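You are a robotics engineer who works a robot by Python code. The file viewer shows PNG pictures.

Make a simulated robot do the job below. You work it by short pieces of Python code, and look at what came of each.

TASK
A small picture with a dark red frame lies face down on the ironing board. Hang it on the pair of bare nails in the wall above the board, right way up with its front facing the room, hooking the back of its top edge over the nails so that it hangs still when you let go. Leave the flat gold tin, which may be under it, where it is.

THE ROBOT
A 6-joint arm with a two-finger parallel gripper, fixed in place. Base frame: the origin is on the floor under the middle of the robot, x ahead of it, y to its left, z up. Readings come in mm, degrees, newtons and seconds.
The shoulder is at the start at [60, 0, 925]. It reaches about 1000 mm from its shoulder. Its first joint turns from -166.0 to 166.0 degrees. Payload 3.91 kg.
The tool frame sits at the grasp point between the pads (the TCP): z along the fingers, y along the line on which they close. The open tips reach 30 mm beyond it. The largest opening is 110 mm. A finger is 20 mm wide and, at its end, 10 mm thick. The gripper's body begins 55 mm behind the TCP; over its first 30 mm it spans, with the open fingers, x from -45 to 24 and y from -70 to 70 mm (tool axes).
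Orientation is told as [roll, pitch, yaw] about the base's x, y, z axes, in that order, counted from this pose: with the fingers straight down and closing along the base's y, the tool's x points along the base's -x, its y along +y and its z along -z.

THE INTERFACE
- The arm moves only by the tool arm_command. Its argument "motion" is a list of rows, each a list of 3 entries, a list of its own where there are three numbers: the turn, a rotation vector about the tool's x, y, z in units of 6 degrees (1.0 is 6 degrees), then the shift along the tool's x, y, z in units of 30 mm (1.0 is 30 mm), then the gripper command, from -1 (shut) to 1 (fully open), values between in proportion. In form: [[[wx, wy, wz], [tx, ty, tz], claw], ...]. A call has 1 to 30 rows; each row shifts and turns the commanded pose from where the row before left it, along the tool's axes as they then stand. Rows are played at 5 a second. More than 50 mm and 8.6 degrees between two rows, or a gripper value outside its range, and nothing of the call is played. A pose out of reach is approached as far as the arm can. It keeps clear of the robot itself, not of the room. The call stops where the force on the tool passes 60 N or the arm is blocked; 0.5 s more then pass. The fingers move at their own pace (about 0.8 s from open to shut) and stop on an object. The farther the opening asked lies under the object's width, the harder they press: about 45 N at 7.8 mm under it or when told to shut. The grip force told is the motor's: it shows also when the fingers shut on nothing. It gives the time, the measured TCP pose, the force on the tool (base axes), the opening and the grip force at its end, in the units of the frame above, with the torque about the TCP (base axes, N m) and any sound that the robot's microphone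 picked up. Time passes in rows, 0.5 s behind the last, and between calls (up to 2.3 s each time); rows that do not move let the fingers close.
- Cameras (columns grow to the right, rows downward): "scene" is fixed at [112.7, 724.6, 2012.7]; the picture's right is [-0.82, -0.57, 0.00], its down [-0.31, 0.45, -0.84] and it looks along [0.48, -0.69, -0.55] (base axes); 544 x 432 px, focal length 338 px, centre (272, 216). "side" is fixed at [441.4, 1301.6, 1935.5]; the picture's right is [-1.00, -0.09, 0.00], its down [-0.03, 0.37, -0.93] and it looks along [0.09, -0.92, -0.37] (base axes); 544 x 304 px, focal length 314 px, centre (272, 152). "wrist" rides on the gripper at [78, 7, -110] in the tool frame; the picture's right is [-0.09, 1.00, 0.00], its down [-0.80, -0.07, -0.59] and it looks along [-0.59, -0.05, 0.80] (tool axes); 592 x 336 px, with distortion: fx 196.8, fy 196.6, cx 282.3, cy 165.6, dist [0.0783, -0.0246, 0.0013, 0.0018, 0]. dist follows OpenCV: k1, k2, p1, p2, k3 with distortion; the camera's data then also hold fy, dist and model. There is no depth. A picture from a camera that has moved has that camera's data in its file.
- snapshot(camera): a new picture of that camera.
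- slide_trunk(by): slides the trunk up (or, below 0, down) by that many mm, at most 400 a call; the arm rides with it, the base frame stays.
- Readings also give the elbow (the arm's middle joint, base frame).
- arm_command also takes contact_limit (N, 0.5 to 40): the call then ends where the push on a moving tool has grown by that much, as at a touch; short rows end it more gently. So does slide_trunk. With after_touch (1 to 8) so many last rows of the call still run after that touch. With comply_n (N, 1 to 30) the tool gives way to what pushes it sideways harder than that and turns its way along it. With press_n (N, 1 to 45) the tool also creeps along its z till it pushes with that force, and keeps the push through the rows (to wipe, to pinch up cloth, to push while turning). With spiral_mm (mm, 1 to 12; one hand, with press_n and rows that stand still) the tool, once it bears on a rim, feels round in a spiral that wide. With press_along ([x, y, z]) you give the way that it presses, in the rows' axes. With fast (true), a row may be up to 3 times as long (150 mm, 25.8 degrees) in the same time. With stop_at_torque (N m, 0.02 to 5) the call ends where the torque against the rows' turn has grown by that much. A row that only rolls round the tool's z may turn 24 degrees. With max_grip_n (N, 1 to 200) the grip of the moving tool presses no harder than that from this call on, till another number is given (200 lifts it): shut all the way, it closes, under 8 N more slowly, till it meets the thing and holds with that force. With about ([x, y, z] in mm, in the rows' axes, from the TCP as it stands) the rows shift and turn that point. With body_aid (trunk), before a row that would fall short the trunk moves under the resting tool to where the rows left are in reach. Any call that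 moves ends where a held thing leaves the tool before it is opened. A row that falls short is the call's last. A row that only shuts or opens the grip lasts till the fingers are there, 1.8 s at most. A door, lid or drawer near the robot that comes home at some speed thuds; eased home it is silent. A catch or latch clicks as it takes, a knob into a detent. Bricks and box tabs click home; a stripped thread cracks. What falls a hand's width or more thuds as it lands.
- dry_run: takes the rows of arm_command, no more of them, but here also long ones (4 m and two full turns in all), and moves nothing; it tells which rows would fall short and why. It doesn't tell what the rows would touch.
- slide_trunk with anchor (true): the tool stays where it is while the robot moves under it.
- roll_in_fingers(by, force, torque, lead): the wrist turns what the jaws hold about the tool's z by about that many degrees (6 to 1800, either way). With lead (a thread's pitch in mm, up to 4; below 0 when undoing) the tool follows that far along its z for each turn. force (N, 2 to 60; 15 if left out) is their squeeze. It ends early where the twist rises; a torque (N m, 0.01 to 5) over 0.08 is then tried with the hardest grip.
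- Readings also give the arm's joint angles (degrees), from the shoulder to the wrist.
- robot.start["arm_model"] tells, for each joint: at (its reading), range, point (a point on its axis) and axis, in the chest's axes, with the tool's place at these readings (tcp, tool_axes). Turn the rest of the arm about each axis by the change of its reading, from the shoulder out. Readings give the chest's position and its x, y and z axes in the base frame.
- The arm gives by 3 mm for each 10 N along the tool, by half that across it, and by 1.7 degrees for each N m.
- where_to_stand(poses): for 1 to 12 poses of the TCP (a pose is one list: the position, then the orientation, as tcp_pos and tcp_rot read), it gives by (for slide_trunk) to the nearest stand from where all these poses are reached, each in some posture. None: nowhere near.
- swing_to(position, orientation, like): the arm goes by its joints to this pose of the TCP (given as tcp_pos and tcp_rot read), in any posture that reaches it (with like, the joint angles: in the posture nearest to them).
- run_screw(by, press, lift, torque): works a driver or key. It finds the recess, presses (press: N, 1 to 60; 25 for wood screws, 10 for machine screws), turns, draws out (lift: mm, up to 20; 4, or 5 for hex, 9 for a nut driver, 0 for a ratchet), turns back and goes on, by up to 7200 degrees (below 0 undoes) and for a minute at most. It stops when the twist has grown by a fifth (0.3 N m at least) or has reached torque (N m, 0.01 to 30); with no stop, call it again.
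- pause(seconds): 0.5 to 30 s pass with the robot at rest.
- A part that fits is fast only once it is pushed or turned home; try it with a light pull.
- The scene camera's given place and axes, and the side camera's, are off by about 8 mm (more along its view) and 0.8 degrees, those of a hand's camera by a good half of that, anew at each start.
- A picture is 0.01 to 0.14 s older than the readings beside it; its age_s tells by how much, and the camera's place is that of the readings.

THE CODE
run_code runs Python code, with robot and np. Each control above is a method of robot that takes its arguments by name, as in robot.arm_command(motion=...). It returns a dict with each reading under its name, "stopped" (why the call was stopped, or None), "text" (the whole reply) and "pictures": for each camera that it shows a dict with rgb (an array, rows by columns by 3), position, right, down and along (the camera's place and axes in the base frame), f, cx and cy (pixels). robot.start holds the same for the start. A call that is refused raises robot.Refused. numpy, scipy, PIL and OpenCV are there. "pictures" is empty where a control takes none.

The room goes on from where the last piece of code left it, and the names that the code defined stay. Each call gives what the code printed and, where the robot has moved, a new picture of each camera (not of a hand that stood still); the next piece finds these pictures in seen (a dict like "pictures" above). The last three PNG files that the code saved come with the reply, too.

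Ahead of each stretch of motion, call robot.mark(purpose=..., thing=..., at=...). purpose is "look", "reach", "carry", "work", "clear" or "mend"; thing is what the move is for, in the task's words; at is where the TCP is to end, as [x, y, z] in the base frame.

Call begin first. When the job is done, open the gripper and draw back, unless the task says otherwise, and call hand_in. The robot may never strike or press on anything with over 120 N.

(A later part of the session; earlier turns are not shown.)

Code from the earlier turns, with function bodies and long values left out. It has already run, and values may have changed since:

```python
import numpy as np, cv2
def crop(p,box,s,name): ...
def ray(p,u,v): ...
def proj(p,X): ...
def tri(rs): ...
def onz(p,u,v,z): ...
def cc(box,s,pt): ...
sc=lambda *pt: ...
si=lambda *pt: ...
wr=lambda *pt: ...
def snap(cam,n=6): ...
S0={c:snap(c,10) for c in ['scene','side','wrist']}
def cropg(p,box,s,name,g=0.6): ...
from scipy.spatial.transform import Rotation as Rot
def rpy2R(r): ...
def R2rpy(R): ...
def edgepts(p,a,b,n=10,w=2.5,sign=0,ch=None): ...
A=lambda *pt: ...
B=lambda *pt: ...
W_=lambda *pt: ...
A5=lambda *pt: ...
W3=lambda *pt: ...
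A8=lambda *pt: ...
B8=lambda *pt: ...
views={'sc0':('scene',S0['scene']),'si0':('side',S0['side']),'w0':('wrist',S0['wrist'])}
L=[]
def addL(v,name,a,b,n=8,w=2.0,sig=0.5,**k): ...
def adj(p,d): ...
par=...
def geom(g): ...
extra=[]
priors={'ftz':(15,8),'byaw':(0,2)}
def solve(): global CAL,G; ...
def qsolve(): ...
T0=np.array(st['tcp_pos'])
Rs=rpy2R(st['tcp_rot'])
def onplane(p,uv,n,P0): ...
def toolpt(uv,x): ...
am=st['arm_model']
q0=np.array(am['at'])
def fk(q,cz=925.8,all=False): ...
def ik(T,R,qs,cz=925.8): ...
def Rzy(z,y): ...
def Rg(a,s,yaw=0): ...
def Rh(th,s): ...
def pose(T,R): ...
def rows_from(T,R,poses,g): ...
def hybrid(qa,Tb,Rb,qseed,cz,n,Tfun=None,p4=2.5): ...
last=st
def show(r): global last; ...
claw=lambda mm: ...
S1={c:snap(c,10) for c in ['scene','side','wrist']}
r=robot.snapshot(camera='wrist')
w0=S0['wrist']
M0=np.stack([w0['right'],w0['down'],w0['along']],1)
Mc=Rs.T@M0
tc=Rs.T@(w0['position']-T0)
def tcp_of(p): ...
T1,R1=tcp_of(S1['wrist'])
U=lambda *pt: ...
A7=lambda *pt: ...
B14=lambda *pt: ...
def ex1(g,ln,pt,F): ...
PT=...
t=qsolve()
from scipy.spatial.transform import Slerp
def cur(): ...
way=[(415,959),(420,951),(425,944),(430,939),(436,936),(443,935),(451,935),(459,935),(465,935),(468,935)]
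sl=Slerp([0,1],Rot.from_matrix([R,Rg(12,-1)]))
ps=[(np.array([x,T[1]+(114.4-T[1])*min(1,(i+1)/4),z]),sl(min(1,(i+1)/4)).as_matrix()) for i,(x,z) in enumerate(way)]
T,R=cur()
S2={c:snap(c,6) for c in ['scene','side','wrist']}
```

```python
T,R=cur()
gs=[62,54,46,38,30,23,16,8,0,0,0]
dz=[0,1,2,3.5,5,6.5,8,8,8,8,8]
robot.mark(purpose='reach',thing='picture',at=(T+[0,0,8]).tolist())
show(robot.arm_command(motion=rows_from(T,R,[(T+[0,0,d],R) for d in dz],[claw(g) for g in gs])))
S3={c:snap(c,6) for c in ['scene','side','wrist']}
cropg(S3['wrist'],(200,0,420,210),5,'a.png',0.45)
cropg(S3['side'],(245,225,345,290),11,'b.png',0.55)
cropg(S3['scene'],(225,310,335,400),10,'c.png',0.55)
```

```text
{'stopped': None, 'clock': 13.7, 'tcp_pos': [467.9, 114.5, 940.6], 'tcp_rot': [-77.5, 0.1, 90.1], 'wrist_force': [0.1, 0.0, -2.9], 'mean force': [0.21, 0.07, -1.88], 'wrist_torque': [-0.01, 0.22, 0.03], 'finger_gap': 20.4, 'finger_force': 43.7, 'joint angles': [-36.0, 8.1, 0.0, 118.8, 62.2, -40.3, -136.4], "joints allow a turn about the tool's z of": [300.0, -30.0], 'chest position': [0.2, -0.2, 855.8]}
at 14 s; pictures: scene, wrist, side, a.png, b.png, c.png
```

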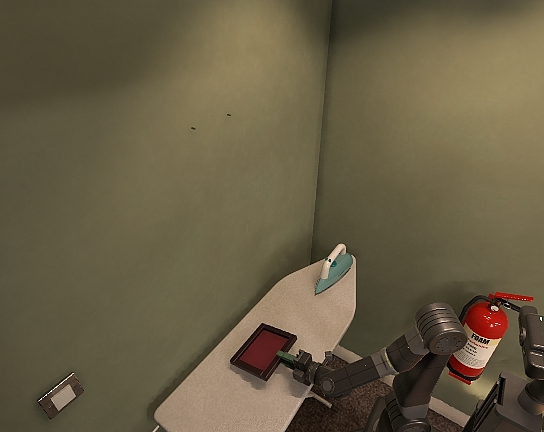

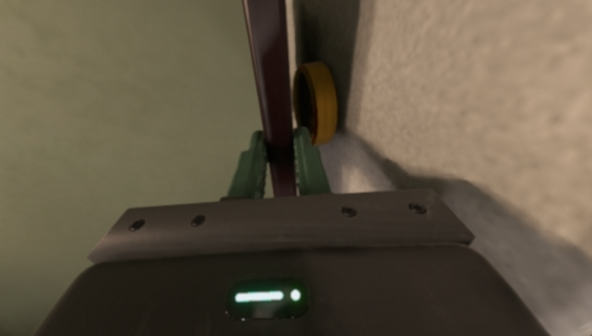

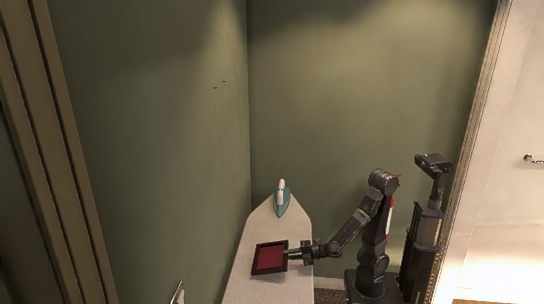

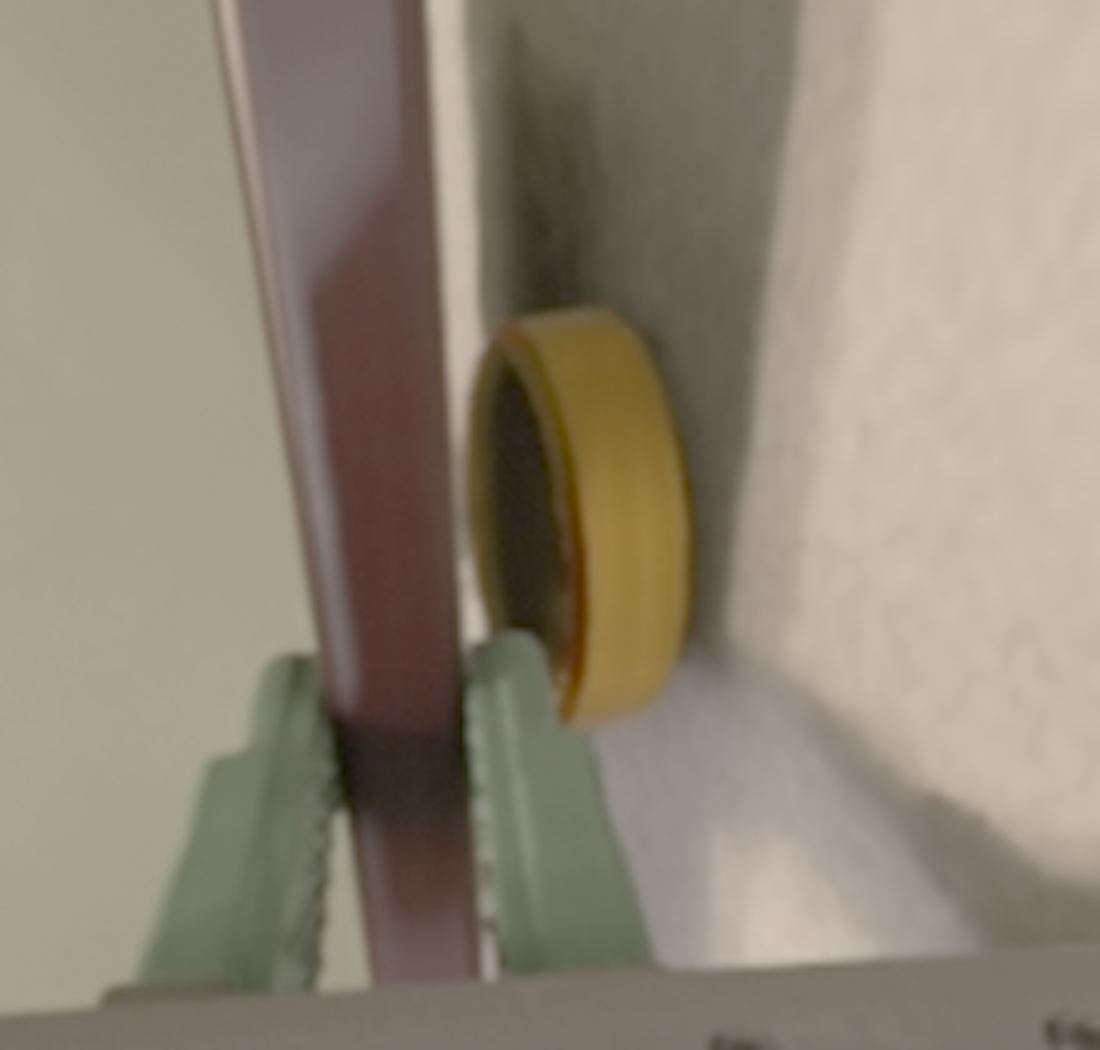

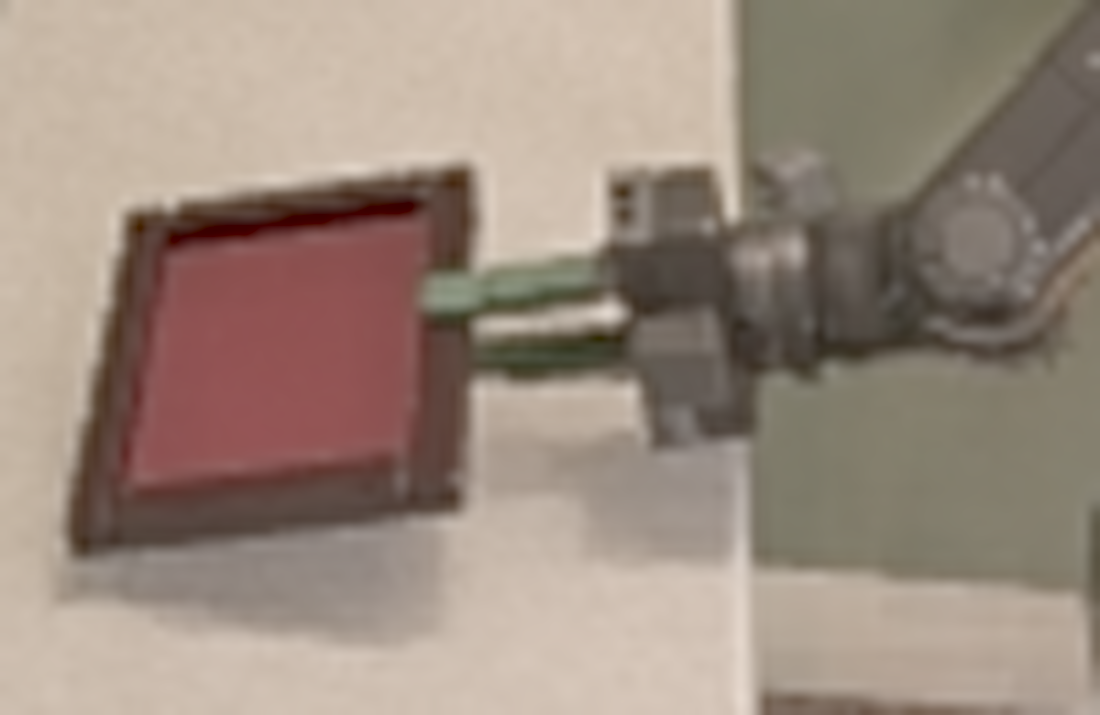

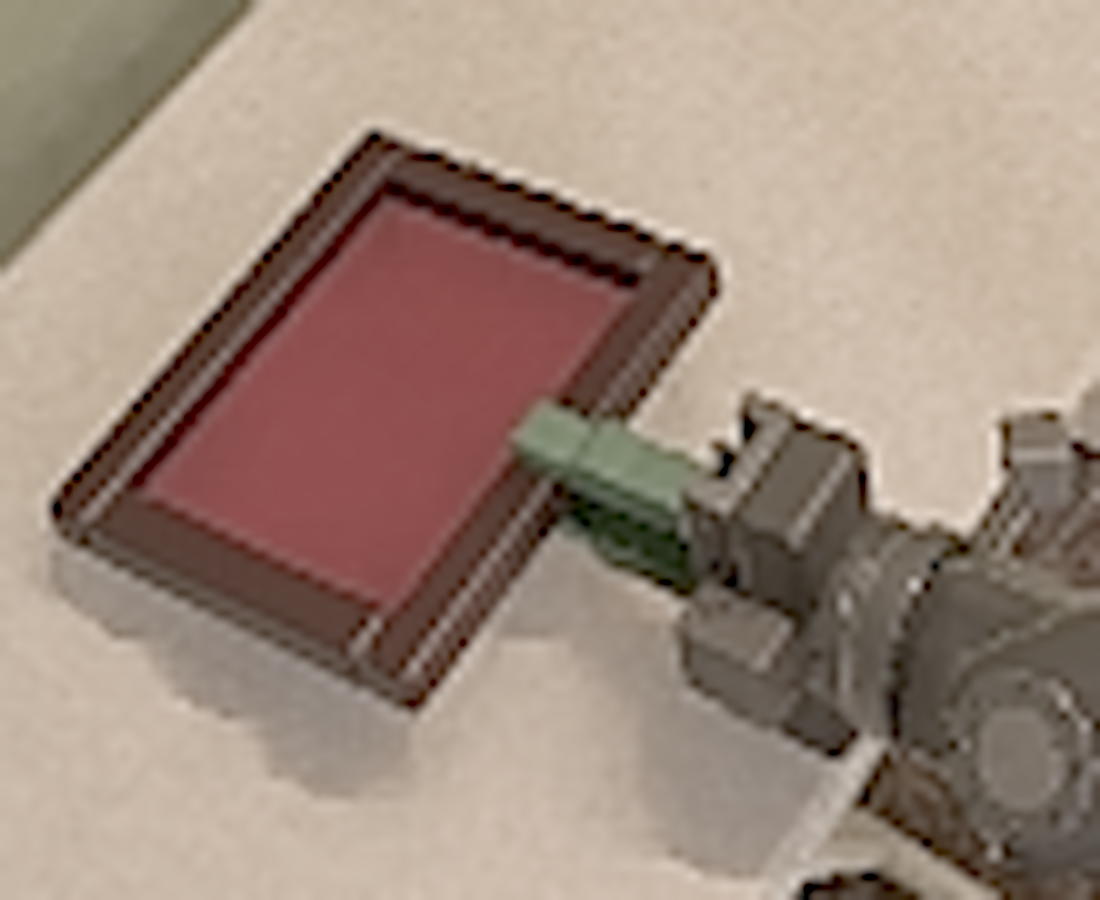

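```python
def Rpr(pitch,roll,yaw=0): return Rg(-pitch,-1,yaw)@Rot.from_euler('z',roll,degrees=True).as_matrix()
PICC=np.array([[x,y,z] for x in(-100,100) for y in(-10,10) for z in(6,170)])
def check(ps,q,cz,step=2):
    for i,(T_,R_) in enumerate(ps):
        q,e=ik(T_,R_,q,cz);c=T_+PICC@R_.T
        if i%step==step-1 or i==len(ps)-1: print(i,T_,q,round(e,1),'zmin %.0f xmax %.0f'%(c[:,2].min(),c[:,0].max()))
    return q
sm=lambda u:np.clip(u,0,1)**2*(3-2*np.clip(u,0,1))
T,R=cur();print(T,R2rpy(R))
n=20;ps=[]
for u in np.linspace(0,1,n+1)[1:]:
    f=sm(u)*.7+.3*u
    ps.append((T+(np.array([510,105,1120])-T)*np.array([sm(u),f,f]),Rpr(-12.4+32.4*sm(u),90*(.5*sm((u-.15)/.85)+.5*np.clip((u-.15)/.85,0,1)))))
q=check(ps,last['joint angles'],855.8)
rw=rows_from(T,R,ps,-1);print(max(np.linalg.norm(r[0])*6 for r in rw),robot.dry_run(motion=rw)['text'])
```

```text
[469.4 114.1 940.8] [-77.6   0.   90.2]
1 [470.5 113.7 949.6] [ -35.6    7.7    0.   118.3   61.8  -40.4 -136.7] 0.0 zmin 906 xmax 639
3 [473.6 112.9 964.6] [ -35.6    6.8    0.   117.8   60.4  -41.4 -133.3] 0.0 zmin 923 xmax 644
5 [478.2 111.9 984. ] [ -35.6    6.1    0.   117.2   57.7  -43.3 -123.6] 0.0 zmin 938 xmax 650
7 [ 483.7  110.8 1006.4] [ -35.5    5.6    0.   116.6   54.2  -45.7 -110.7] 0.0 zmin 956 xmax 654
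9 [ 489.7  109.6 1030.4] [-35.2   5.4   0.  115.8  50.3 -48.5 -96.1] 0.0 zmin 965 xmax 664
11 [ 495.7  108.3 1054.3] [-34.7   5.4   0.  114.8  46.3 -51.2 -80.9] 0.0 zmin 975 xmax 676
13 [ 501.2  107.2 1076.8] [-34.1   5.6   0.  113.7  42.8 -53.6 -66.2] 0.0 zmin 988 xmax 688
15 [ 505.8  106.2 1096.2] [-33.4   5.7   0.  112.6  39.9 -55.3 -53.1] 0.0 zmin 1003 xmax 697
17 [ 508.9  105.5 1111.1] [-32.9   5.6   0.  111.6  38.2 -56.2 -42.6] 0.0 zmin 1018 xmax 702
19 [ 510.  105. 1120.] [-32.6   5.2   0.  110.8  37.7 -55.9 -35.8] 0.0 zmin 1028 xmax 704
7.025593102865853 every row is in reach
at 14 s; pictures: scene, wrist, side
```

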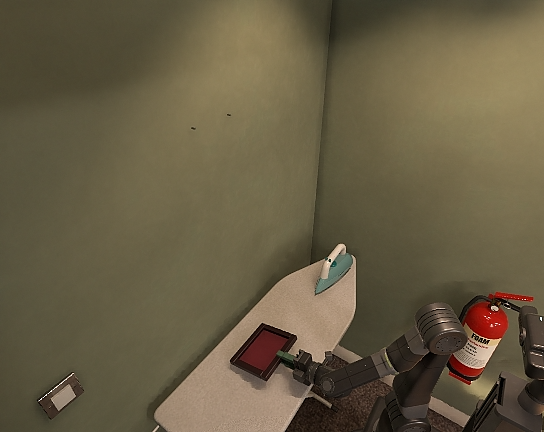

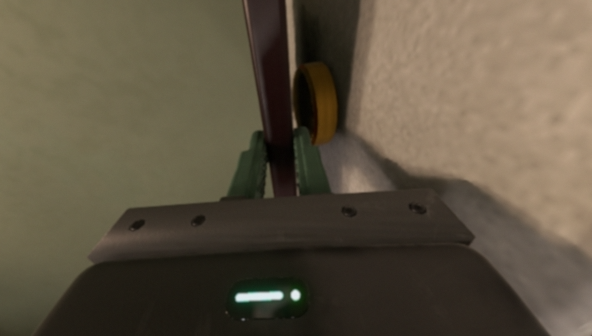

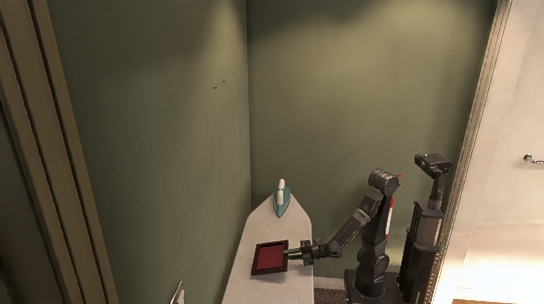

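```python
T,R=cur()
n=28;ps=[]
mix=lambda u,a=.5:a*sm(u)+(1-a)*np.clip(u,0,1)
for u in np.linspace(0,1,n+1)[1:]:
    f=mix(u,.6)
    ps.append((T+(np.array([535,95,1290])-T)*np.array([sm(u),f,f]),Rpr(-12.4+76.4*mix(u/.9,.6),110*mix((u-.35)/.65,.4))))
q=check(ps,last['joint angles'],855.8,4)
rw=rows_from(T,R,ps,-1);mx=max(np.linalg.norm(r[0])*6 for r in rw);d=robot.dry_run(motion=rw)['text'];print(mx,d)
wz=min((T_-205*R_[:,2])[2] for T_,R_ in ps);print('wrist zmin',wz)
if mx<8.5 and 'every row' in d and wz>975:
    robot.mark(purpose='carry',thing='picture',at=[535,95,1290])
    show(robot.arm_command(motion=rw))
    S4={c:snap(c,6) for c in ['scene','side','wrist']}
    cropg(S4['scene'],(210,170,340,300),8,'a.png',0.7)
    cropg(S4['side'],(225,110,325,210),10,'b.png',0.7)
```

```text
3 [473.  112.4 972.3] [ -37.1    8.     0.   119.3   55.   -47.2 -130.8] 0.0 zmin 949 xmax 643
7 [ 482.4  109.6 1022.2] [ -37.1    8.5    0.   119.    45.1  -57.4 -124.5] 0.0 zmin 1013 xmax 652
11 [ 495.2  106.3 1083.1] [ -34.6   10.5    0.   116.7   34.   -68.8 -109.3] 0.0 zmin 1061 xmax 662
15 [ 509.2  102.8 1147.7] [-30.5  13.1   0.  111.5  23.7 -78.8 -80.9] 0.0 zmin 1101 xmax 682
19 [ 522.    99.5 1208.5] [-26.5  15.7   0.  104.2  15.7 -85.7 -49.9] 0.0 zmin 1157 xmax 700
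23 [ 531.4   96.7 1258.4] [-23.7  17.3   0.   96.9  10.8 -88.5 -21.5] 0.0 zmin 1217 xmax 699
27 [ 535.   95. 1290.] [-23.   16.2   0.   93.1   9.9 -85.2  -1.7] 0.0 zmin 1253 xmax 697
7.983558133250289 every row is in reach
wrist zmin 985.5576716086964
{'stopped': None, 'clock': 20.2, 'tcp_pos': [529.7, 92.6, 1291.5], 'tcp_rot': [170.5, -23.9, -158.0], 'wrist_force': [-0.1, 0.9, -2.4], 'wrist_torque': [-0.01, 0.1, -0.03], 'finger_gap': 20.4, 'finger_force': 43.8, 'joint angles': [-23.2, 15.3, 0.0, 93.8, 10.0, -85.5, -1.9], "joints allow a turn about the tool's z of": [170.0, -170.0], 'chest position': [0.4, 0.1, 854.2]}
at 20 s; pictures: scene, wrist, side, a.png, b.png
```

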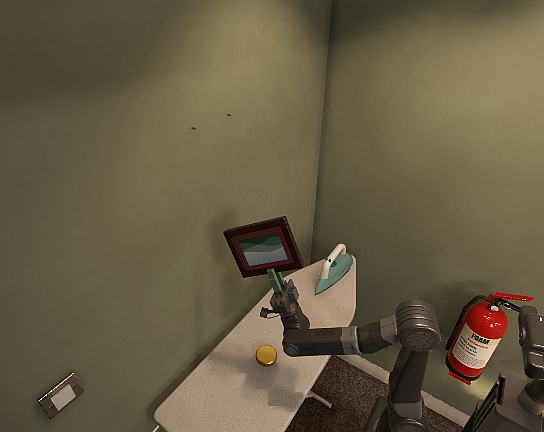

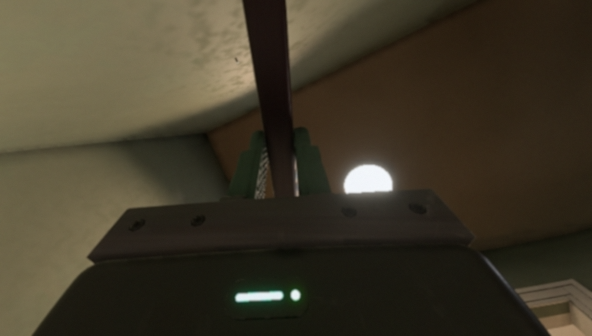

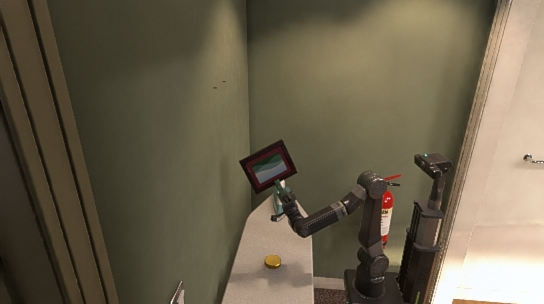

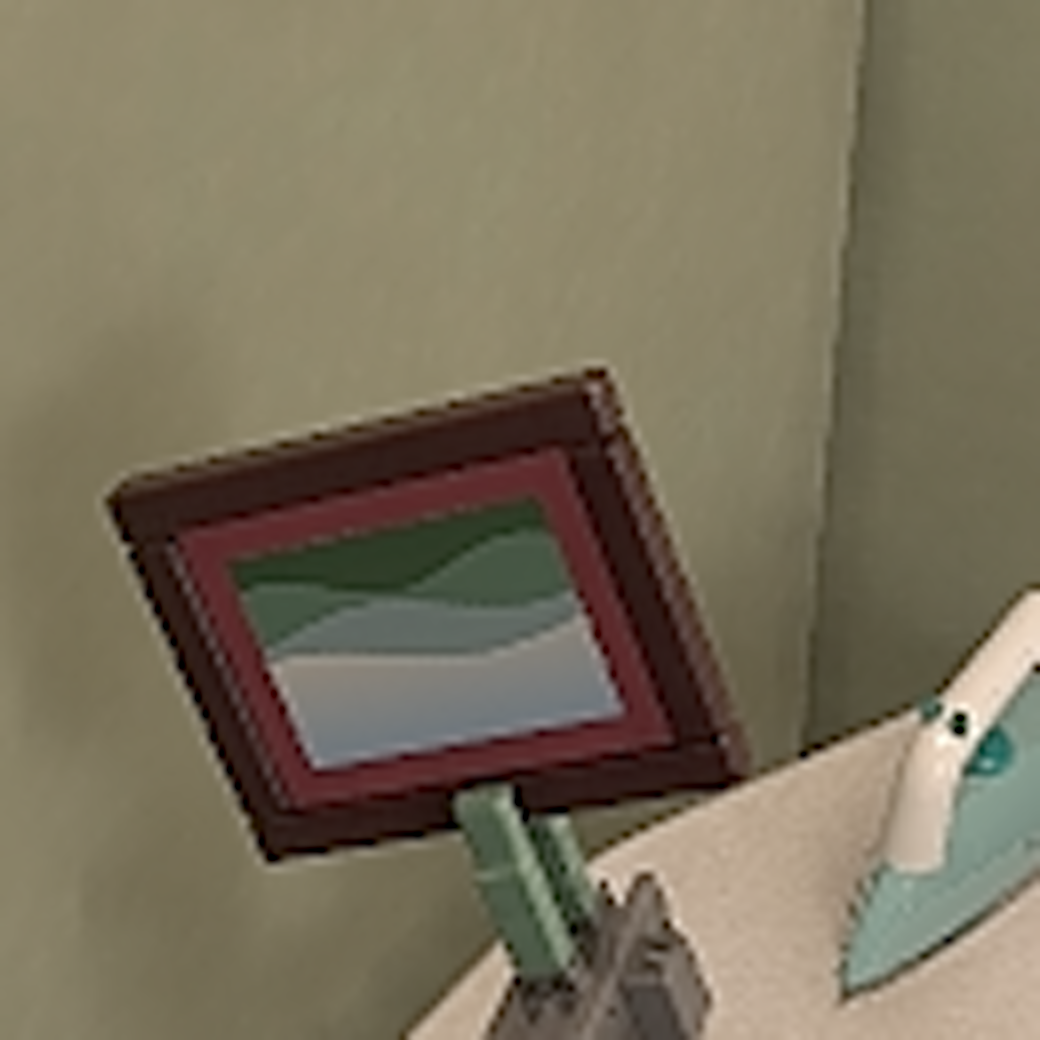

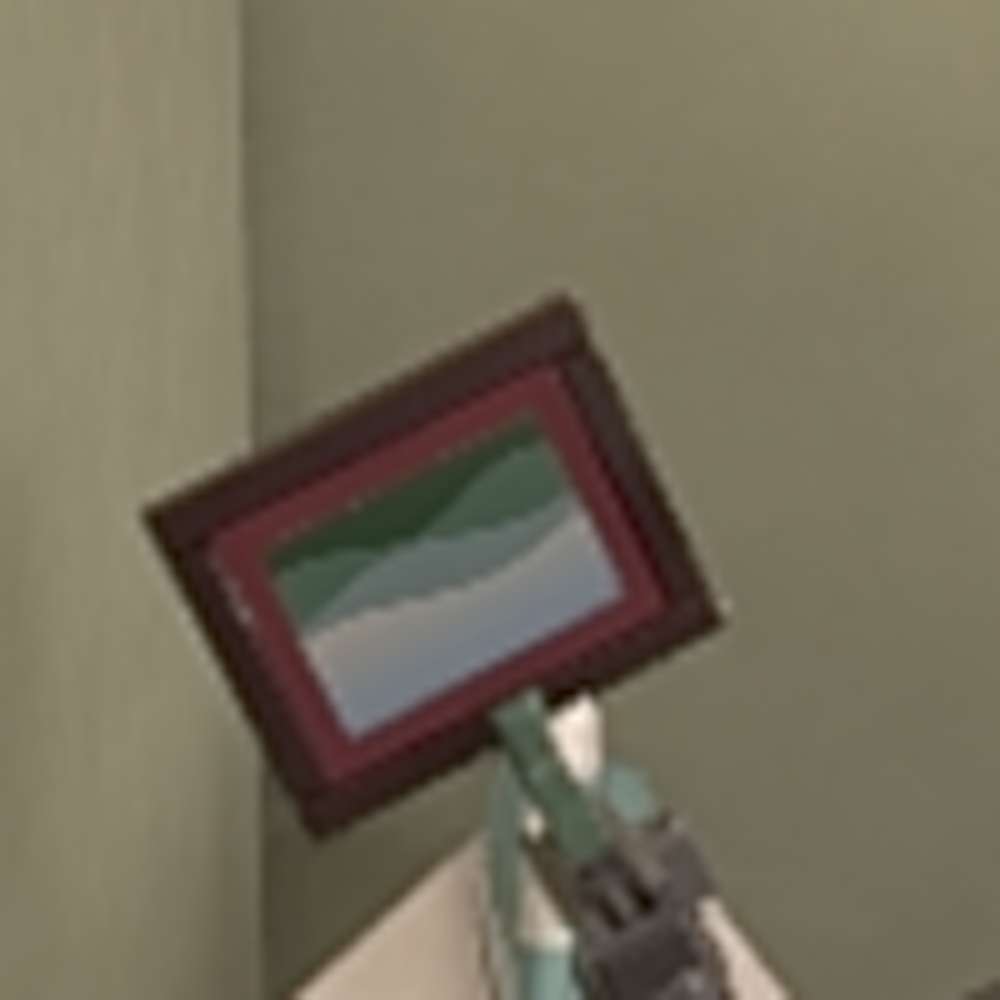

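```python
cropg(S4['scene'],(246,335,286,375),20,'a.png',0.7)
cropg(S4['side'],(253,245,293,280),20,'b.png',0.7)
def links(q,cz):
    T,R,pts=fk(q,cz,True)
    Rr=np.eye(3);ax=[]
    for i in range(7):
        a=np.array(am['axis'][i]);ax.append(Rr@a)
        if i!=2: Rr=Rr@Rot.from_rotvec(a*np.radians(q[i]-q0[i])).as_matrix()
    W=pts[5];Fe=pts[4]+ax[4]*((W-pts[4])@ax[4])
    sph=[(W,52),(Fe,52)]+[(pts[4]+(Fe-pts[4])*f,48) for f in(0,.25,.5,.75)]+[(pts[3],70)]
    return sph
for cz in (856,960,1050,1120):
  for yaw in (-70,-80,-90):
    for yw,seed in((yaw,[-40,45,0,80,80,-100,-130]),(yaw+180,[15,45,0,80,100,100,130]),(yaw+180,[15,45,0,80,-80,-100,-40])):
        u=np.array([np.cos(np.radians(yw)),np.sin(np.radians(yw)),0])
        o=[]
        for d in (81,120):
            q,e=ik(np.array([549.4,114.4,934])-d*u,Rg(12,-1,yw),seed,cz);o.append((q,round(e,1),round(min(c[2]-r for c,r in links(q,cz)))))
        print(cz,yw,*o[0],*o[1])
```

```text
856 -70 [ -41.5   41.8    0.    69.3  109.6 -105.1 -154. ] 0.0 925 [ -45.1   43.6    0.    66.1  110.7 -108.7 -154.2] 0.0 925
856 110 [ 12.   47.7   0.   58.3  67.5 115.  155.2] 6.8 925 [ 14.7  49.    0.   56.   66.6 115.  155.1] 24.0 925
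856 110 [  17.8   50.4    0.    72.5 -122.9 -113.   -43.9] 0.0 879 [  20.7   52.5    0.    68.3 -123.9 -115.   -43.3] 7.4 878
856 -80 [ -39.2   46.5    0.    60.7  111.7 -113.2 -155.2] 0.0 925 [ -42.2   48.2    0.    57.5  112.5 -115.  -155.5] 8.8 925
856 100 [ 14.6  43.6   0.   65.9  69.5 108.3 154.5] 0.0 925 [ 18.   45.7   0.   62.2  68.6 111.9 154.9] 0.0 925
856 100 [  20.1   45.8    0.    82.  -118.8 -105.1  -44.9] 0.0 880 [  23.6   47.8    0.    77.9 -120.8 -108.6  -44.5] 0.0 879
856 -90 [ -36.    48.6    0.    56.8  114.3 -115.  -154. ] 30.3 925 [ -38.6   50.1    0.    54.   115.  -115.  -154.2] 47.4 925
856 90 [ 16.7  38.9   0.   74.4  72.1 100.1 153.3] 0.0 925 [ 20.6  40.4   0.   71.9  70.6 103.9 153.2] 0.0 925
856 90 [  21.8   41.2    0.    91.4 -113.7  -97.4  -46.4] 0.0 881 [  26.    42.6    0.    88.5 -116.5 -100.8  -46.4] 0.0 881
960 -70 [ -41.3   51.5    0.    71.9  112.  -100.5 -142.3] 0.0 925 [ -44.8   53.     0.    68.7  113.8 -103.9 -142.7] 0.0 925
960 110 [ 11.7  56.9   0.   60.1  63.3 111.3 144.4] 0.0 925 [ 14.7  59.2   0.   55.1  62.5 114.9 145.7] 0.0 925
960 110 [  18.1   59.     0.    74.9 -126.4 -106.9  -53.6] 0.0 887 [  21.    61.3    0.    69.4 -128.  -110.6  -52.4] 0.0 886
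960 -80 [ -38.8   55.4    0.    63.4  115.5 -108.2 -143.9] 0.0 925 [ -41.9   57.4    0.    59.   116.6 -111.8 -144.9] 0.0 925
960 100 [ 14.3  53.    0.   68.6  66.5 103.5 143. ] 0.0 925 [ 17.6  54.7   0.   64.9  65.  106.9 143.6] 0.0 925
960 100 [  20.3   55.1    0.    84.4 -121.2  -99.3  -55.4] 0.0 888 [  23.9   56.8    0.    80.3 -123.7 -102.7  -54.6] 0.0 888
960 -90 [ -36.    58.9    0.    55.8  118.5 -115.  -144.7] 5.0 925 [ -38.6   60.1    0.    53.   119.4 -115.  -145. ] 22.2 927
960 90 [ 16.5  49.2   0.   77.   70.5  95.8 141.1] 0.0 925 [ 20.3  50.3   0.   74.5  68.3  99.2 141.2] 0.0 925
960 90 [  22.    51.4    0.    93.9 -114.8  -92.1  -58.1] 0.0 891 [  26.2   52.5    0.    91.  -118.2  -95.2  -57.6] 0.0 890
1050 -70 [ -41.1   61.3    0.    71.1  113.2  -96.9 -133.9] 0.0 925 [ -44.6   62.5    0.    67.9  115.4 -100.1 -134.6] 0.0 925
1050 110 [ 11.5  65.9   0.   59.3  60.9 107.3 136.9] 0.0 925 [ 14.4  67.9   0.   54.4  59.8 110.9 138.3] 0.0 925
1050 110 [  18.3   67.9    0.    73.7 -128.2 -102.3  -60.1] 0.0 893 [  21.2   69.9    0.    68.2 -130.1 -106.   -58.5] 0.0 891
1050 -80 [ -38.6   64.5    0.    62.7  117.6 -104.3 -136.2] 0.0 925 [ -41.7   66.3    0.    58.2  119.1 -107.8 -137.4] 0.0 925
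1050 100 [ 14.1  62.6   0.   67.8  65.   99.8 134.9] 0.0 925 [ 17.4  64.    0.   64.1  63.  103.1 135.8] 0.0 925
1050 100 [  20.4   64.7    0.    83.4 -122.2  -94.9  -62.7] 0.0 895 [  24.    66.     0.    79.2 -125.   -98.1  -61.5] 0.0 894
1050 -90 [ -35.8   68.     0.    54.2  121.2 -111.9 -137.7] 0.0 925 [ -38.5   70.     0.    49.   121.9 -115.  -139.3] 3.5 925
1050 90 [ 16.5  59.5   0.   76.1  69.9  92.6 132.2] 0.0 925 [ 20.2  60.4   0.   73.7  67.3  95.6 132.7] 0.0 925
1050 90 [  22.    61.7    0.    93.  -114.8  -88.2  -66.6] 0.0 899 [  26.3   62.5    0.    90.  -118.7  -90.9  -65.6] 0.0 898
1120 -70 [ -41.1   69.5    0.    68.4  113.7  -94.7 -128.8] 0.0 925 [ -44.5   70.6    0.    65.3  116.1  -97.7 -129.7] 0.0 925
1120 110 [ 11.4  73.5   0.   56.7  59.7 104.7 132.4] 0.0 925 [ 14.3  75.3   0.   51.7  58.4 108.3 134. ] 0.0 925
1120 110 [  18.3   75.5    0.    70.8 -128.9  -99.4  -63.9] 0.0 897 [  21.3   77.4    0.    65.2 -131.  -103.1  -62. ] 0.0 895
1120 -80 [ -38.5   72.3    0.    60.1  118.6 -101.8 -131.6] 0.0 925 [ -41.6   73.9    0.    55.6  120.3 -105.3 -133. ] 0.0 925
1120 100 [ 14.   70.6   0.   65.2  64.3  97.4 130. ] 0.0 925 [ 17.4  71.8   0.   61.5  62.1 100.6 131.1] 0.0 925
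1120 100 [  20.5   72.7    0.    80.6 -122.5  -92.2  -67.2] 0.0 900 [  24.1   73.9    0.    76.4 -125.5  -95.3  -65.6] 0.0 898
1120 -90 [ -35.7   75.4    0.    51.5  122.6 -109.3 -133.5] 0.0 925 [ -38.4   77.6    0.    45.6  123.5 -113.2 -135.5] 0.0 925
1120 90 [ 16.5  68.    0.   73.5  69.7  90.6 126.7] 0.0 925 [ 20.2  68.8   0.   71.   66.9  93.4 127.4] 0.0 925
1120 90 [  21.9   70.2    0.    90.2 -114.5  -85.8  -71.8] 0.0 905 [  26.3   70.9    0.    87.2 -118.7  -88.2  -70.4] 0.0 903
at 20 s; pictures: a.png, b.png
```

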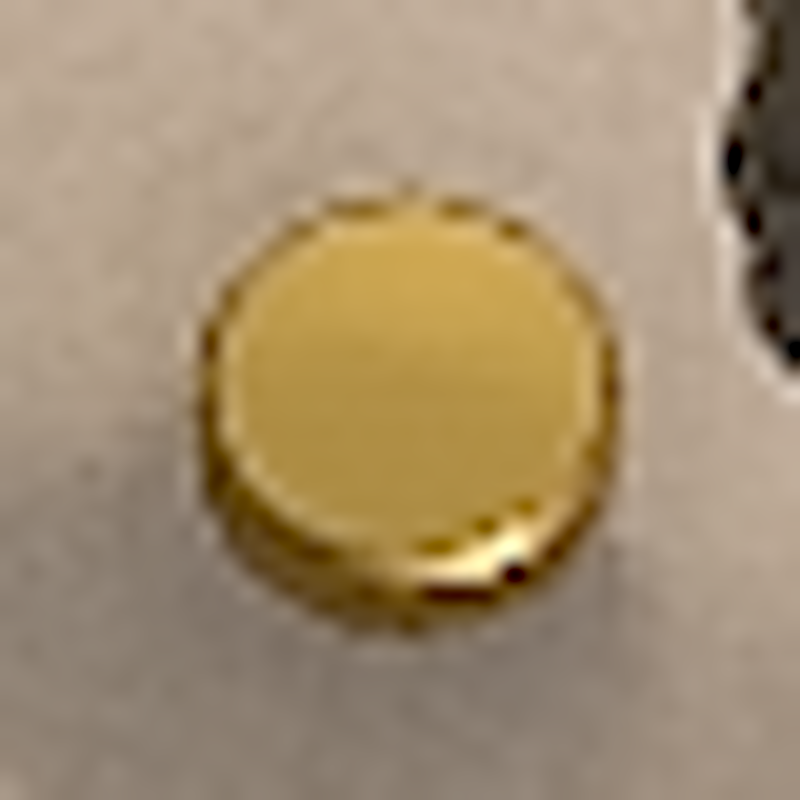

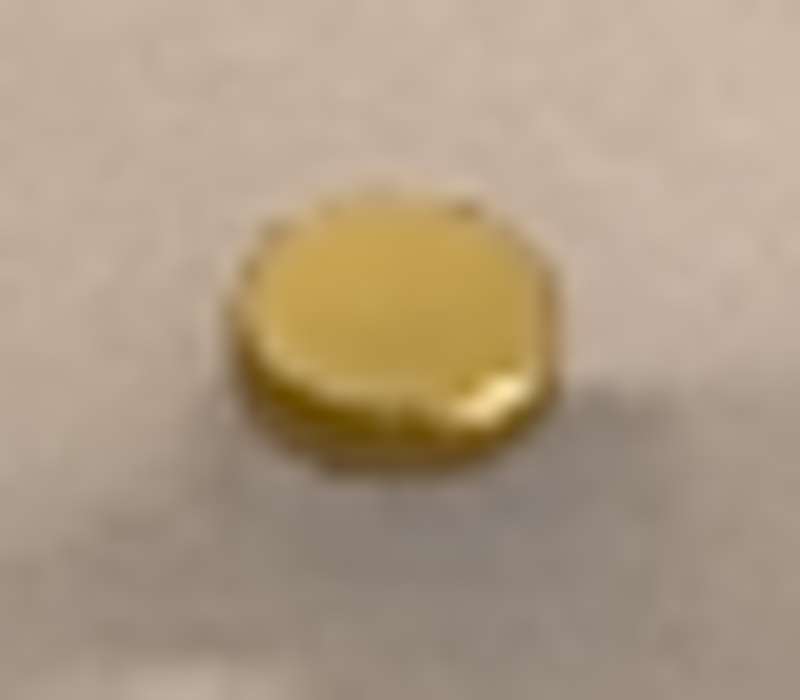

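```python
T3,R3=tcp_of(S3['wrist']);T4,R4=tcp_of(S4['wrist']);print(T3,T4)
views.update(w3=('wrist',S3['wrist']),sc3=('scene',S3['scene']),si3=('side',S3['side']),w4=('wrist',S4['wrist']),sc4=('scene',S4['scene']),si4=('side',S4['side']))
par.update(hx=0,hz=8,hry=0,hrx=0,hrz=0,tx=549,ty=114,tz=903)
priors.update(hrx=(0,.7),hrz=(0,.5))
def held(g,T,R,tag,ln,pt,pre='h'):
    Rh_=Rot.from_euler('xyz',[g[pre+'rx'],g[pre+'ry'],g[pre+'rz']],degrees=True).as_matrix()
    H=lambda a,b,f:T+R@(np.array([g[pre+'x'],0,g[pre+'z']])+Rh_@[a*g['FW']/2,f*g['FT']/2,b*g['FH']])
    for f,fn in((1,'F'),(-1,'B')):
        ln[tag+'far'+fn]=(H(-1,1,f),H(1,1,f));ln[tag+'near'+fn]=(H(-1,0,f),H(1,0,f))
        ln[tag+'xp'+fn]=(H(1,0,f),H(1,1,f));ln[tag+'xm'+fn]=(H(-1,0,f),H(-1,1,f))
    pt[tag+'tipF']=T+R@[0,17,30];pt[tag+'tipB']=T+R@[0,-17,30]
def ex2(g,ln,pt,F):
    held(g,T3,R3,'h3',ln,pt);held(g,T4,R4,'h4',ln,pt);pt['tin']=[g['tx'],g['ty'],g['tz']]
extra.append(ex2)
a=lambda *p:cc((225,310),10,p);b=lambda *p:cc((245,225),11,p);u5=lambda *p:cc((200,0),5,p)
addL('sc3','h3farB',a(70,480),a(350,150));addL('sc3','h3xpB',a(410,138),a(690,245));addL('sc3','h3xmF',a(90,555),a(390,705));addL('sc3','h3nearF',a(440,685),a(545,545),n=4)
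addL('si3','h3farB',b(120,240),b(68,520));addL('si3','h3xpB',b(160,208),b(440,168));addL('si3','h3xmF',b(100,555),b(440,515))
addL('w3','h3nearB',u5(213,20),u5(313,620));addL('w3','h3nearF',u5(427,20),u5(460,620))
a=lambda *p:cc((210,170),8,p);b=lambda *p:cc((225,110),10,p)
addL('sc4','h4farB',a(150,470),a(570,370));addL('sc4','h4xpF',a(115,530),a(255,840));addL('sc4','h4nearF',a(290,862),a(440,838),n=4);addL('sc4','h4nearF',a(590,813),a(700,795),n=3);addL('sc4','h4xmB',a(620,400),a(745,740))
addL('si4','h4farB',b(170,495),b(540,298));addL('si4','h4xpF',b(155,545),b(300,815));addL('si4','h4nearF',b(345,830),b(475,758),n=4);addL('si4','h4nearF',b(620,682),b(710,635),n=3);addL('si4','h4xmF',b(580,320),b(715,595))
PT+=[('sc4','tin',cc((246,335),20,(410,385)),.5),('si4','tin',cc((253,245),20,(395,305)),.5),('sc4','h4tipF',a(482,788),.6),('si4','h4tipF',b(514,703),.6),('sc3','h3tipB',cc((225,310),10,(527,420)),.6)]
t=qsolve();print('\n'.join(l for l in t.splitlines() if l[:3] in('w3 ','sc3','si3','sc4','si4')))
# tin size
sc_=adj(S4['scene'],CAL['scene']);print(np.linalg.norm(onz(sc_,*cc((246,335),20,(197,385)),900)-onz(sc_,*cc((246,335),20,(622,385)),900)))
w3=adj(S3['wrist'],CAL['wrist'])
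for p_ in [(693,540),(680,420),(680,670)]:
    X=onz(w3,*u5(*p_),G['bz']);print('bot',X,np.hypot(X[0]-G['tx'],X[1]-G['ty']))
for z in (900,903,906):
  print(z,[round(np.hypot(*(onz(w3,*u5(*p_),z)[:2]-[G['tx'],G['ty']])),1) for p_ in [(468,480),(583,560),(560,420),(510,322)]])
```

```text
[469.4 114.1 940.8] [ 529.6   91.8 1292. ]
{'scene': [-0.53, 0.23, 0.17, 11.84, 4.23, 3.71], 'side': [-0.22, -0.14, -0.25, 2.5, 1.23, 15.76], 'wrist': [-0.0, 0.22, 0.19, 0.43, 0.05, 5.27]}
{'fx': '550.0±0.9', 'fy': '114.1±0.6', 'fz': '917.8±0.5', 'fyaw': '0.2±0.3', 'FW': '199.3±0.8', 'FH': '161.5±0.8', 'FT': '18.4±0.3', 'bz': '882.9±1.3', 'bn': '359.9±0.9', 'bf': '735.1±2.1', 'byaw': '0.1±0.2', 'cy': '-649.6±9.8', 'wx': '778.7±2.8', 'n1': '121.8±3.4', 'n2': '-20.9±4.0', 'nz': '1706.7±2.7', 'nl': '15.8±1.4', 'ix': '550.6±3.4', 'iy': '-257.4±4.5', 'ftx': '405.8±3.7', 'fty': '-305.5±5.1', 'ftz': '16.2±7.8', 'nup': '0.1±1.2', 'RW': '21.2±0.7', 'RD': '10.6±0.6', 'hx': '2.4±0.8', 'hz': '10.4±1.1', 'hry': '-0.7±0.3', 'hrx': '-0.2±0.5', 'hrz': '0.5±0.3', 'tx': '549.4±2.4', 'ty': '113.9±4.3', 'tz': '901.7±5.7'}
sc3 h3farB [-0.1 -0.2 -0.1 -0.2 -0.1 -0.1 -0.2 -0.1]
sc3 h3xpB [-0.2 -0.1 -0.1  0.  -0.   0.1  0.1  0. ]
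sc3 h3xmF [-0.2 -0.2 -0.3 -0.2 -0.2 -0.2 -0.2 -0.2]
sc3 h3nearF [-0.2 -0.2 -0.2 -0.3]
si3 h3farB [-0.  -0.1 -0.1  0.1  0.  -0.1 -0.1  0.1]
si3 h3xpB [-0.5 -0.  -0.1 -0.  -0.1  0.  -0.   0. ]
si3 h3xmF [-0.1 -0.  -0.2 -0.   0.   0.   0.1  0.1]
w3 h3nearB [ 0.   0.2 -1.2 -1.1 -0.8 -0.6 -0.3 -0.2]
w3 h3nearF [0.4 0.5 0.6 0.5 0.6 0.5 0.3 0.9]
sc4 h4farB [0.3 0.3 0.2 0.1 0.1 0.1 0.1 0. ]
sc4 h4xpF [-0.2 -0.2 -0.2 -0.1 -0.1 -0.1  0.  -0. ]
sc4 h4nearF [ 0.1  0.   0.1 -0. ]
sc4 h4nearF [-0.1 -0.1 -1.9]
sc4 h4xmB [-0.1 -0.1 -0.2 -0.   0.1  0.  -0.1  0.1]
si4 h4farB [-0.  -0.1 -0.6  0.2  0.  -0.  -0.  -0.2]
si4 h4xpF [-0.2 -0.1 -0.1 -0.2 -0.1 -0.2 -0.1 -0. ]
si4 h4nearF [0.1 0.1 0.  0.1]
si4 h4nearF [-0.  0. -0.]
si4 h4xmF [ 0.   0.   0.2 -0.   0.1  0.2  0.1  0. ]
sc4 tin [-0.1 -0.1]
si4 tin [0.1 0.1]
sc4 h4tipF [-0.7  0.5]
si4 h4tipF [-0.2 -0.2]
sc3 h3tipB [-0.6  0.6]
77.92966686193067
bot [508.  100.6 882.9] 43.47204094240494
bot [516.   84.2 882.9] 44.642982319762766
bot [508.5 124.1 882.9] 42.176269899011686
900 [np.float64(35.5), np.float64(39.6), np.float64(40.4), np.float64(40.7)]
903 [np.float64(24.7), np.float64(48.2), np.float64(48.0), np.float64(43.7)]
906 [np.float64(16.4), np.float64(56.7), np.float64(55.9), np.float64(48.6)]
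at 20 s; pictures: none, as the robot has not moved
```

```python
TIN=np.array([549.6,114.,0]);uy=lambda a:np.array([np.cos(np.radians(a)),np.sin(np.radians(a)),0])
def resample(fun,n,ease=.15,wt=4.0):
    us=np.linspace(0,1,401);P_=[fun(u) for u in us]
    ds=[np.hypot(np.linalg.norm(b[0]-a[0])/wt,np.degrees(Rot.from_matrix(a[1].T@b[1]).magnitude())) for a,b in zip(P_,P_[1:])]
    s=np.r_[0,np.cumsum(ds)];t=(np.arange(n)+.5)/n;v=np.minimum(1,np.minimum(t,1-t)/ease+.15);c=np.cumsum(v)/v.sum()*s[-1]
    return [fun(u) for u in np.interp(c,s,us)]
T,R=cur();dR=Rot.from_matrix(Rpr(64,110).T@R).as_rotvec()
Tabove=TIN-81*uy(-72)+[0,0,972]
def fun(u):
    Tt=T+(Tabove-T)*np.array([sm(u),sm(u),u**1.6])
    return Tt,Rpr(64-76*mix((u-.25)/.72,.5),110*(1-mix(u/.7,.5)),-72*mix(u/.97,.5))@Rot.from_rotvec(dR*(1-u)).as_matrix()
ps=resample(fun,30,.08,12)
q=check(ps,last['joint angles'],855,3)
rw=rows_from(T,R,ps,-1);print(max(np.linalg.norm(r[0])*6 for r in rw),max(np.linalg.norm(r[1])*30 for r in rw),robot.dry_run(motion=rw)['text'])
print('twist share',max(abs(R_[2,0]) for T_,R_ in ps),'wrist z',min((T_-205*R_[:,2])[2] for T_,R_ in ps))
ps2=ps[1::2]+[(TIN-81*uy(-72)+[0,0,934],Rg(12,-1,-72)),(TIN-120*uy(-72)+[0,0,936],Rg(12,-1,-72))]
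print(robot.dry_run(motion=rows_from(T,R,ps2,-1))['text']);check(ps2[-2:],q,855,1)
print(robot.where_to_stand(poses=[pose(TIN-125*uy(108)+[0,0,960],Rg(13,1,108)),pose(TIN-81*uy(108)+[0,0,934],Rg(12,1,108)),pose([730,52,1565],Rh(14,1))])['text'])
```

```text
2 [ 529.5   94.6 1284. ] [-24.1  16.4   0.   93.6  12.2 -87.3 -18. ] 0.0 zmin 1246 xmax 693
5 [ 529.1  102.  1268. ] [-26.2  18.2   0.   93.7  15.2 -91.  -40.7] 0.0 zmin 1230 xmax 690
8 [ 528.6  110.9 1250. ] [-28.8  19.6   0.   93.8  19.5 -93.4 -63.5] 0.0 zmin 1211 xmax 677
11 [ 528.2  120.7 1230.6] [-32.7  19.8   0.   93.7  27.5 -93.  -86.6] 0.0 zmin 1188 xmax 659
14 [ 527.6  131.1 1209.1] [ -36.8   20.4    0.    92.2   37.6  -93.1 -109.5] 0.0 zmin 1167 xmax 634
17 [ 527.1  142.3 1184.5] [ -40.6   21.7    0.    88.9   49.1  -94.5 -131.4] 0.0 zmin 1148 xmax 671
20 [ 526.4  154.4 1155.1] [ -43.5   24.2    0.    83.6   61.9  -97.4 -151.4] 0.0 zmin 1131 xmax 698
23 [ 525.7  168.  1116.4] [ -44.8   27.9    0.    76.3   76.4 -102.1 -167.4] 0.0 zmin 1107 xmax 704
26 [ 524.9  183.7 1052.7] [ -43.6   33.8    0.    67.5   95.  -107.9 -167.7] 0.0 zmin 1039 xmax 688
29 [524.6 191.  972. ] [ -41.2   39.8    0.    65.6  108.6 -108.5 -159.1] 0.0 zmin 927 xmax 672
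7.157815859592977 29.193379872791198 every row is in reach
twist share 0.4443355834574303 wrist z 1014.6218966176407
every row is in reach
0 [524.6 191.  934. ] [ -41.1   42.7    0.    67.6  110.  -106.7 -154.4] 0.0 zmin 889 xmax 672
1 [512.5 228.1 936. ] [ -44.6   44.4    0.    64.   111.  -110.5 -154.9] 0.0 zmin 891 xmax 660
by: 200.0
at 20 s; pictures: scene, wrist, side
```

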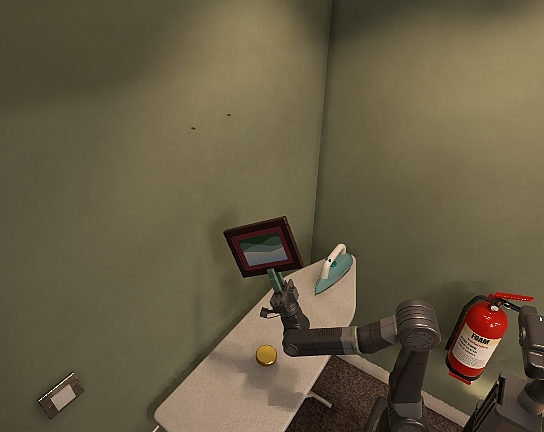

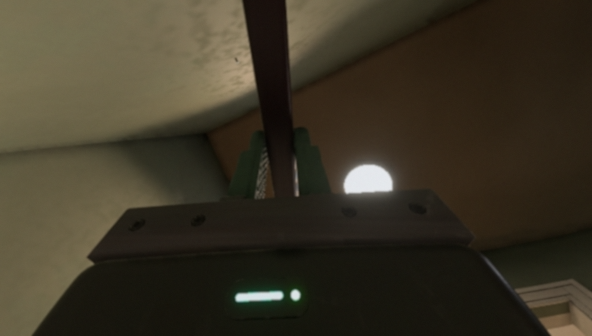

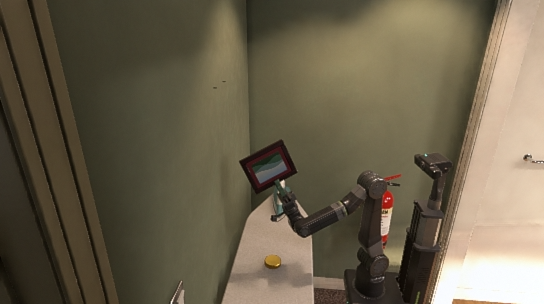

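```python
def fun(u):
    Tt=T+(Tabove-T)*np.array([sm(u),sm(u),u**1.5])
    return Tt,Rpr(64-76*mix((u-.25)/.72,.5),110*(1-mix(u/.86,.6)),-72*mix(u/.97,.5))@Rot.from_rotvec(dR*(1-u)).as_matrix()
ps=resample(fun,30,.1,6)
q=check(ps,last['joint angles'],855,3)
def go(ps,g,**k):
    T_,R_=cur();rw=rows_from(T_,R_,ps,g)
    mx=max(np.linalg.norm(r[0])*6 for r in rw);d=robot.dry_run(motion=rw)['text'];print(round(mx,1),d)
    if mx<8.55 and 'every row' in d:
        show(robot.arm_command(motion=rw,**k));T_,R_=cur();print('now',T_,R2rpy(R_));return True
    return False
print('twist share',max(abs(R_[2,0]) for T_,R_ in ps))
robot.mark(purpose='carry',thing='picture',at=(TIN-81*uy(-72)+[0,0,937]).tolist())
go(ps,-1)
```

```text
2 [ 529.4   95.3 1280. ] [-24.4  16.7   0.   93.8  12.5 -88.1 -16.6] 0.0 zmin 1242 xmax 693
5 [ 529.   104.7 1257.8] [-26.9  19.2   0.   94.1  16.2 -93.  -39.2] 0.0 zmin 1220 xmax 690
8 [ 528.4  115.4 1235. ] [-30.6  20.2   0.   94.4  23.1 -94.2 -61.9] 0.0 zmin 1191 xmax 681
11 [ 527.9  126.5 1211.5] [-35.   20.7   0.   93.5  33.1 -94.  -84.4] 0.0 zmin 1160 xmax 665
14 [ 527.3  138.1 1186.4] [ -39.3   21.8    0.    90.8   44.8  -94.7 -106.2] 0.0 zmin 1132 xmax 638
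17 [ 526.7  150.  1158.8] [ -42.6   23.8    0.    86.2   57.3  -96.9 -126.4] 0.0 zmin 1108 xmax 672
20 [ 526.   162.2 1126.9] [ -44.5   26.7    0.    80.1   70.3 -100.3 -144.4] 0.0 zmin 1087 xmax 695
23 [ 525.4  174.6 1087.8] [ -44.7   30.6    0.    73.    83.9 -104.7 -158.8] 0.0 zmin 1063 xmax 698
26 [ 524.8  186.4 1032.3] [ -43.    35.4    0.    66.4   99.2 -108.6 -165.8] 0.0 zmin 1008 xmax 683
29 [524.6 191.  972. ] [ -41.2   39.8    0.    65.6  108.6 -108.5 -159.1] 0.0 zmin 927 xmax 672
twist share 0.5383513262708178
7.1 every row is in reach
{'stopped': None, 'clock': 27.2, 'tcp_pos': [525.7, 191.2, 971.1], 'tcp_rot': [-78.1, -0.2, 18.1], 'wrist_force': [-0.4, -0.1, -1.6], 'wrist_torque': [0.17, 0.05, -0.02], 'finger_gap': 20.4, 'finger_force': 44.2, 'joint angles': [-41.3, 39.8, 0.0, 65.8, 108.6, -108.5, -158.7], "joints allow a turn about the tool's z of": [330.0, -10.0], 'chest position': [1.1, 0.8, 855.6]}
now [526.  192.8 972.6] [-78.3   0.   18.2]
at 27 s; pictures: scene, wrist, side
```

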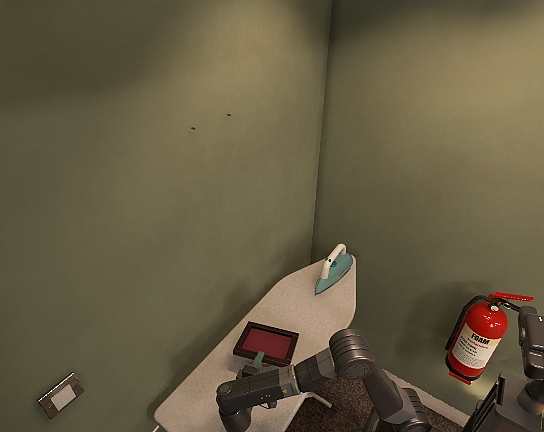

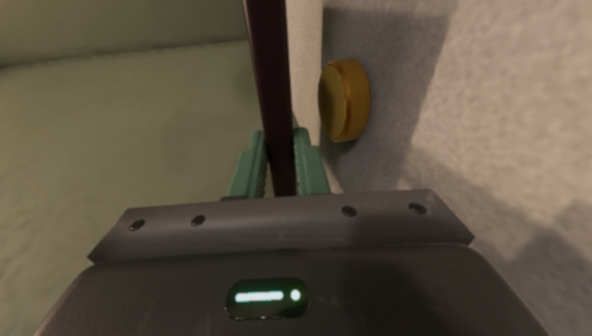

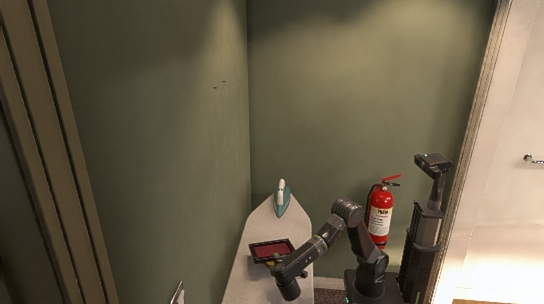

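```python
S5={c:snap(c,4) for c in ['scene','side','wrist']}
def line(Tb,Rb,fs):
    T_,R_=cur();s=Slerp([0,1],Rot.from_matrix([R_,Rb]))
    return [(T_+(np.array(Tb)-T_)*f,s(f).as_matrix()) for f in fs]
Rp=Rg(12,-1,-72)
go(line(TIN-81*uy(-72)+[0,0,936],Rp,[.15,.3,.45,.6,.73,.84,.93,1]),-1,contact_limit=4)
if last['stopped'] is None and abs(last['tcp_pos'][2]-936)<3:
    T,R=cur()
    gs=[24,28,33,38,43,48,53,58,63,67,70,70]
    go(line([T[0],T[1],934],R,np.clip(np.arange(1,13)/10,0,1)),[claw(g) for g in gs])
```

```text
0.0 every row is in reach
{'stopped': None, 'clock': 29.2, 'tcp_pos': [523.4, 191.3, 936.4], 'tcp_rot': [-78.1, 0.0, 18.1], 'wrist_force': [-0.2, 0.2, -2.4], 'wrist_torque': [0.2, 0.02, 0.0], 'finger_gap': 20.4, 'finger_force': 44.0, 'joint angles': [-41.2, 42.2, 0.0, 67.9, 110.1, -106.8, -154.3], "joints allow a turn about the tool's z of": [320.0, -10.0], 'chest position': [1.2, 0.9, 855.6]}
now [525.1 190.6 936. ] [-78.1  -0.1  18.1]
0.0 every row is in reach
{'stopped': None, 'clock': 32.3, 'tcp_pos': [524.2, 191.3, 933.5], 'tcp_rot': [-77.8, 0.2, 18.0], 'wrist_force': [0.2, -0.1, 0.1], 'mean force': [0.05, 0.11, 0.11], 'wrist_torque': [-0.03, 0.01, -0.02], 'finger_gap': 69.9, 'finger_force': 0.1, 'joint angles': [-41.2, 42.4, 0.0, 67.8, 110.2, -106.8, -154.4], "joints allow a turn about the tool's z of": [320.0, -10.0], 'chest position': [1.1, 0.9, 855.6]}
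now [524.2 190.1 934.9] [-78.    0.2  18.1]
at 32 s; pictures: scene, wrist, side
```

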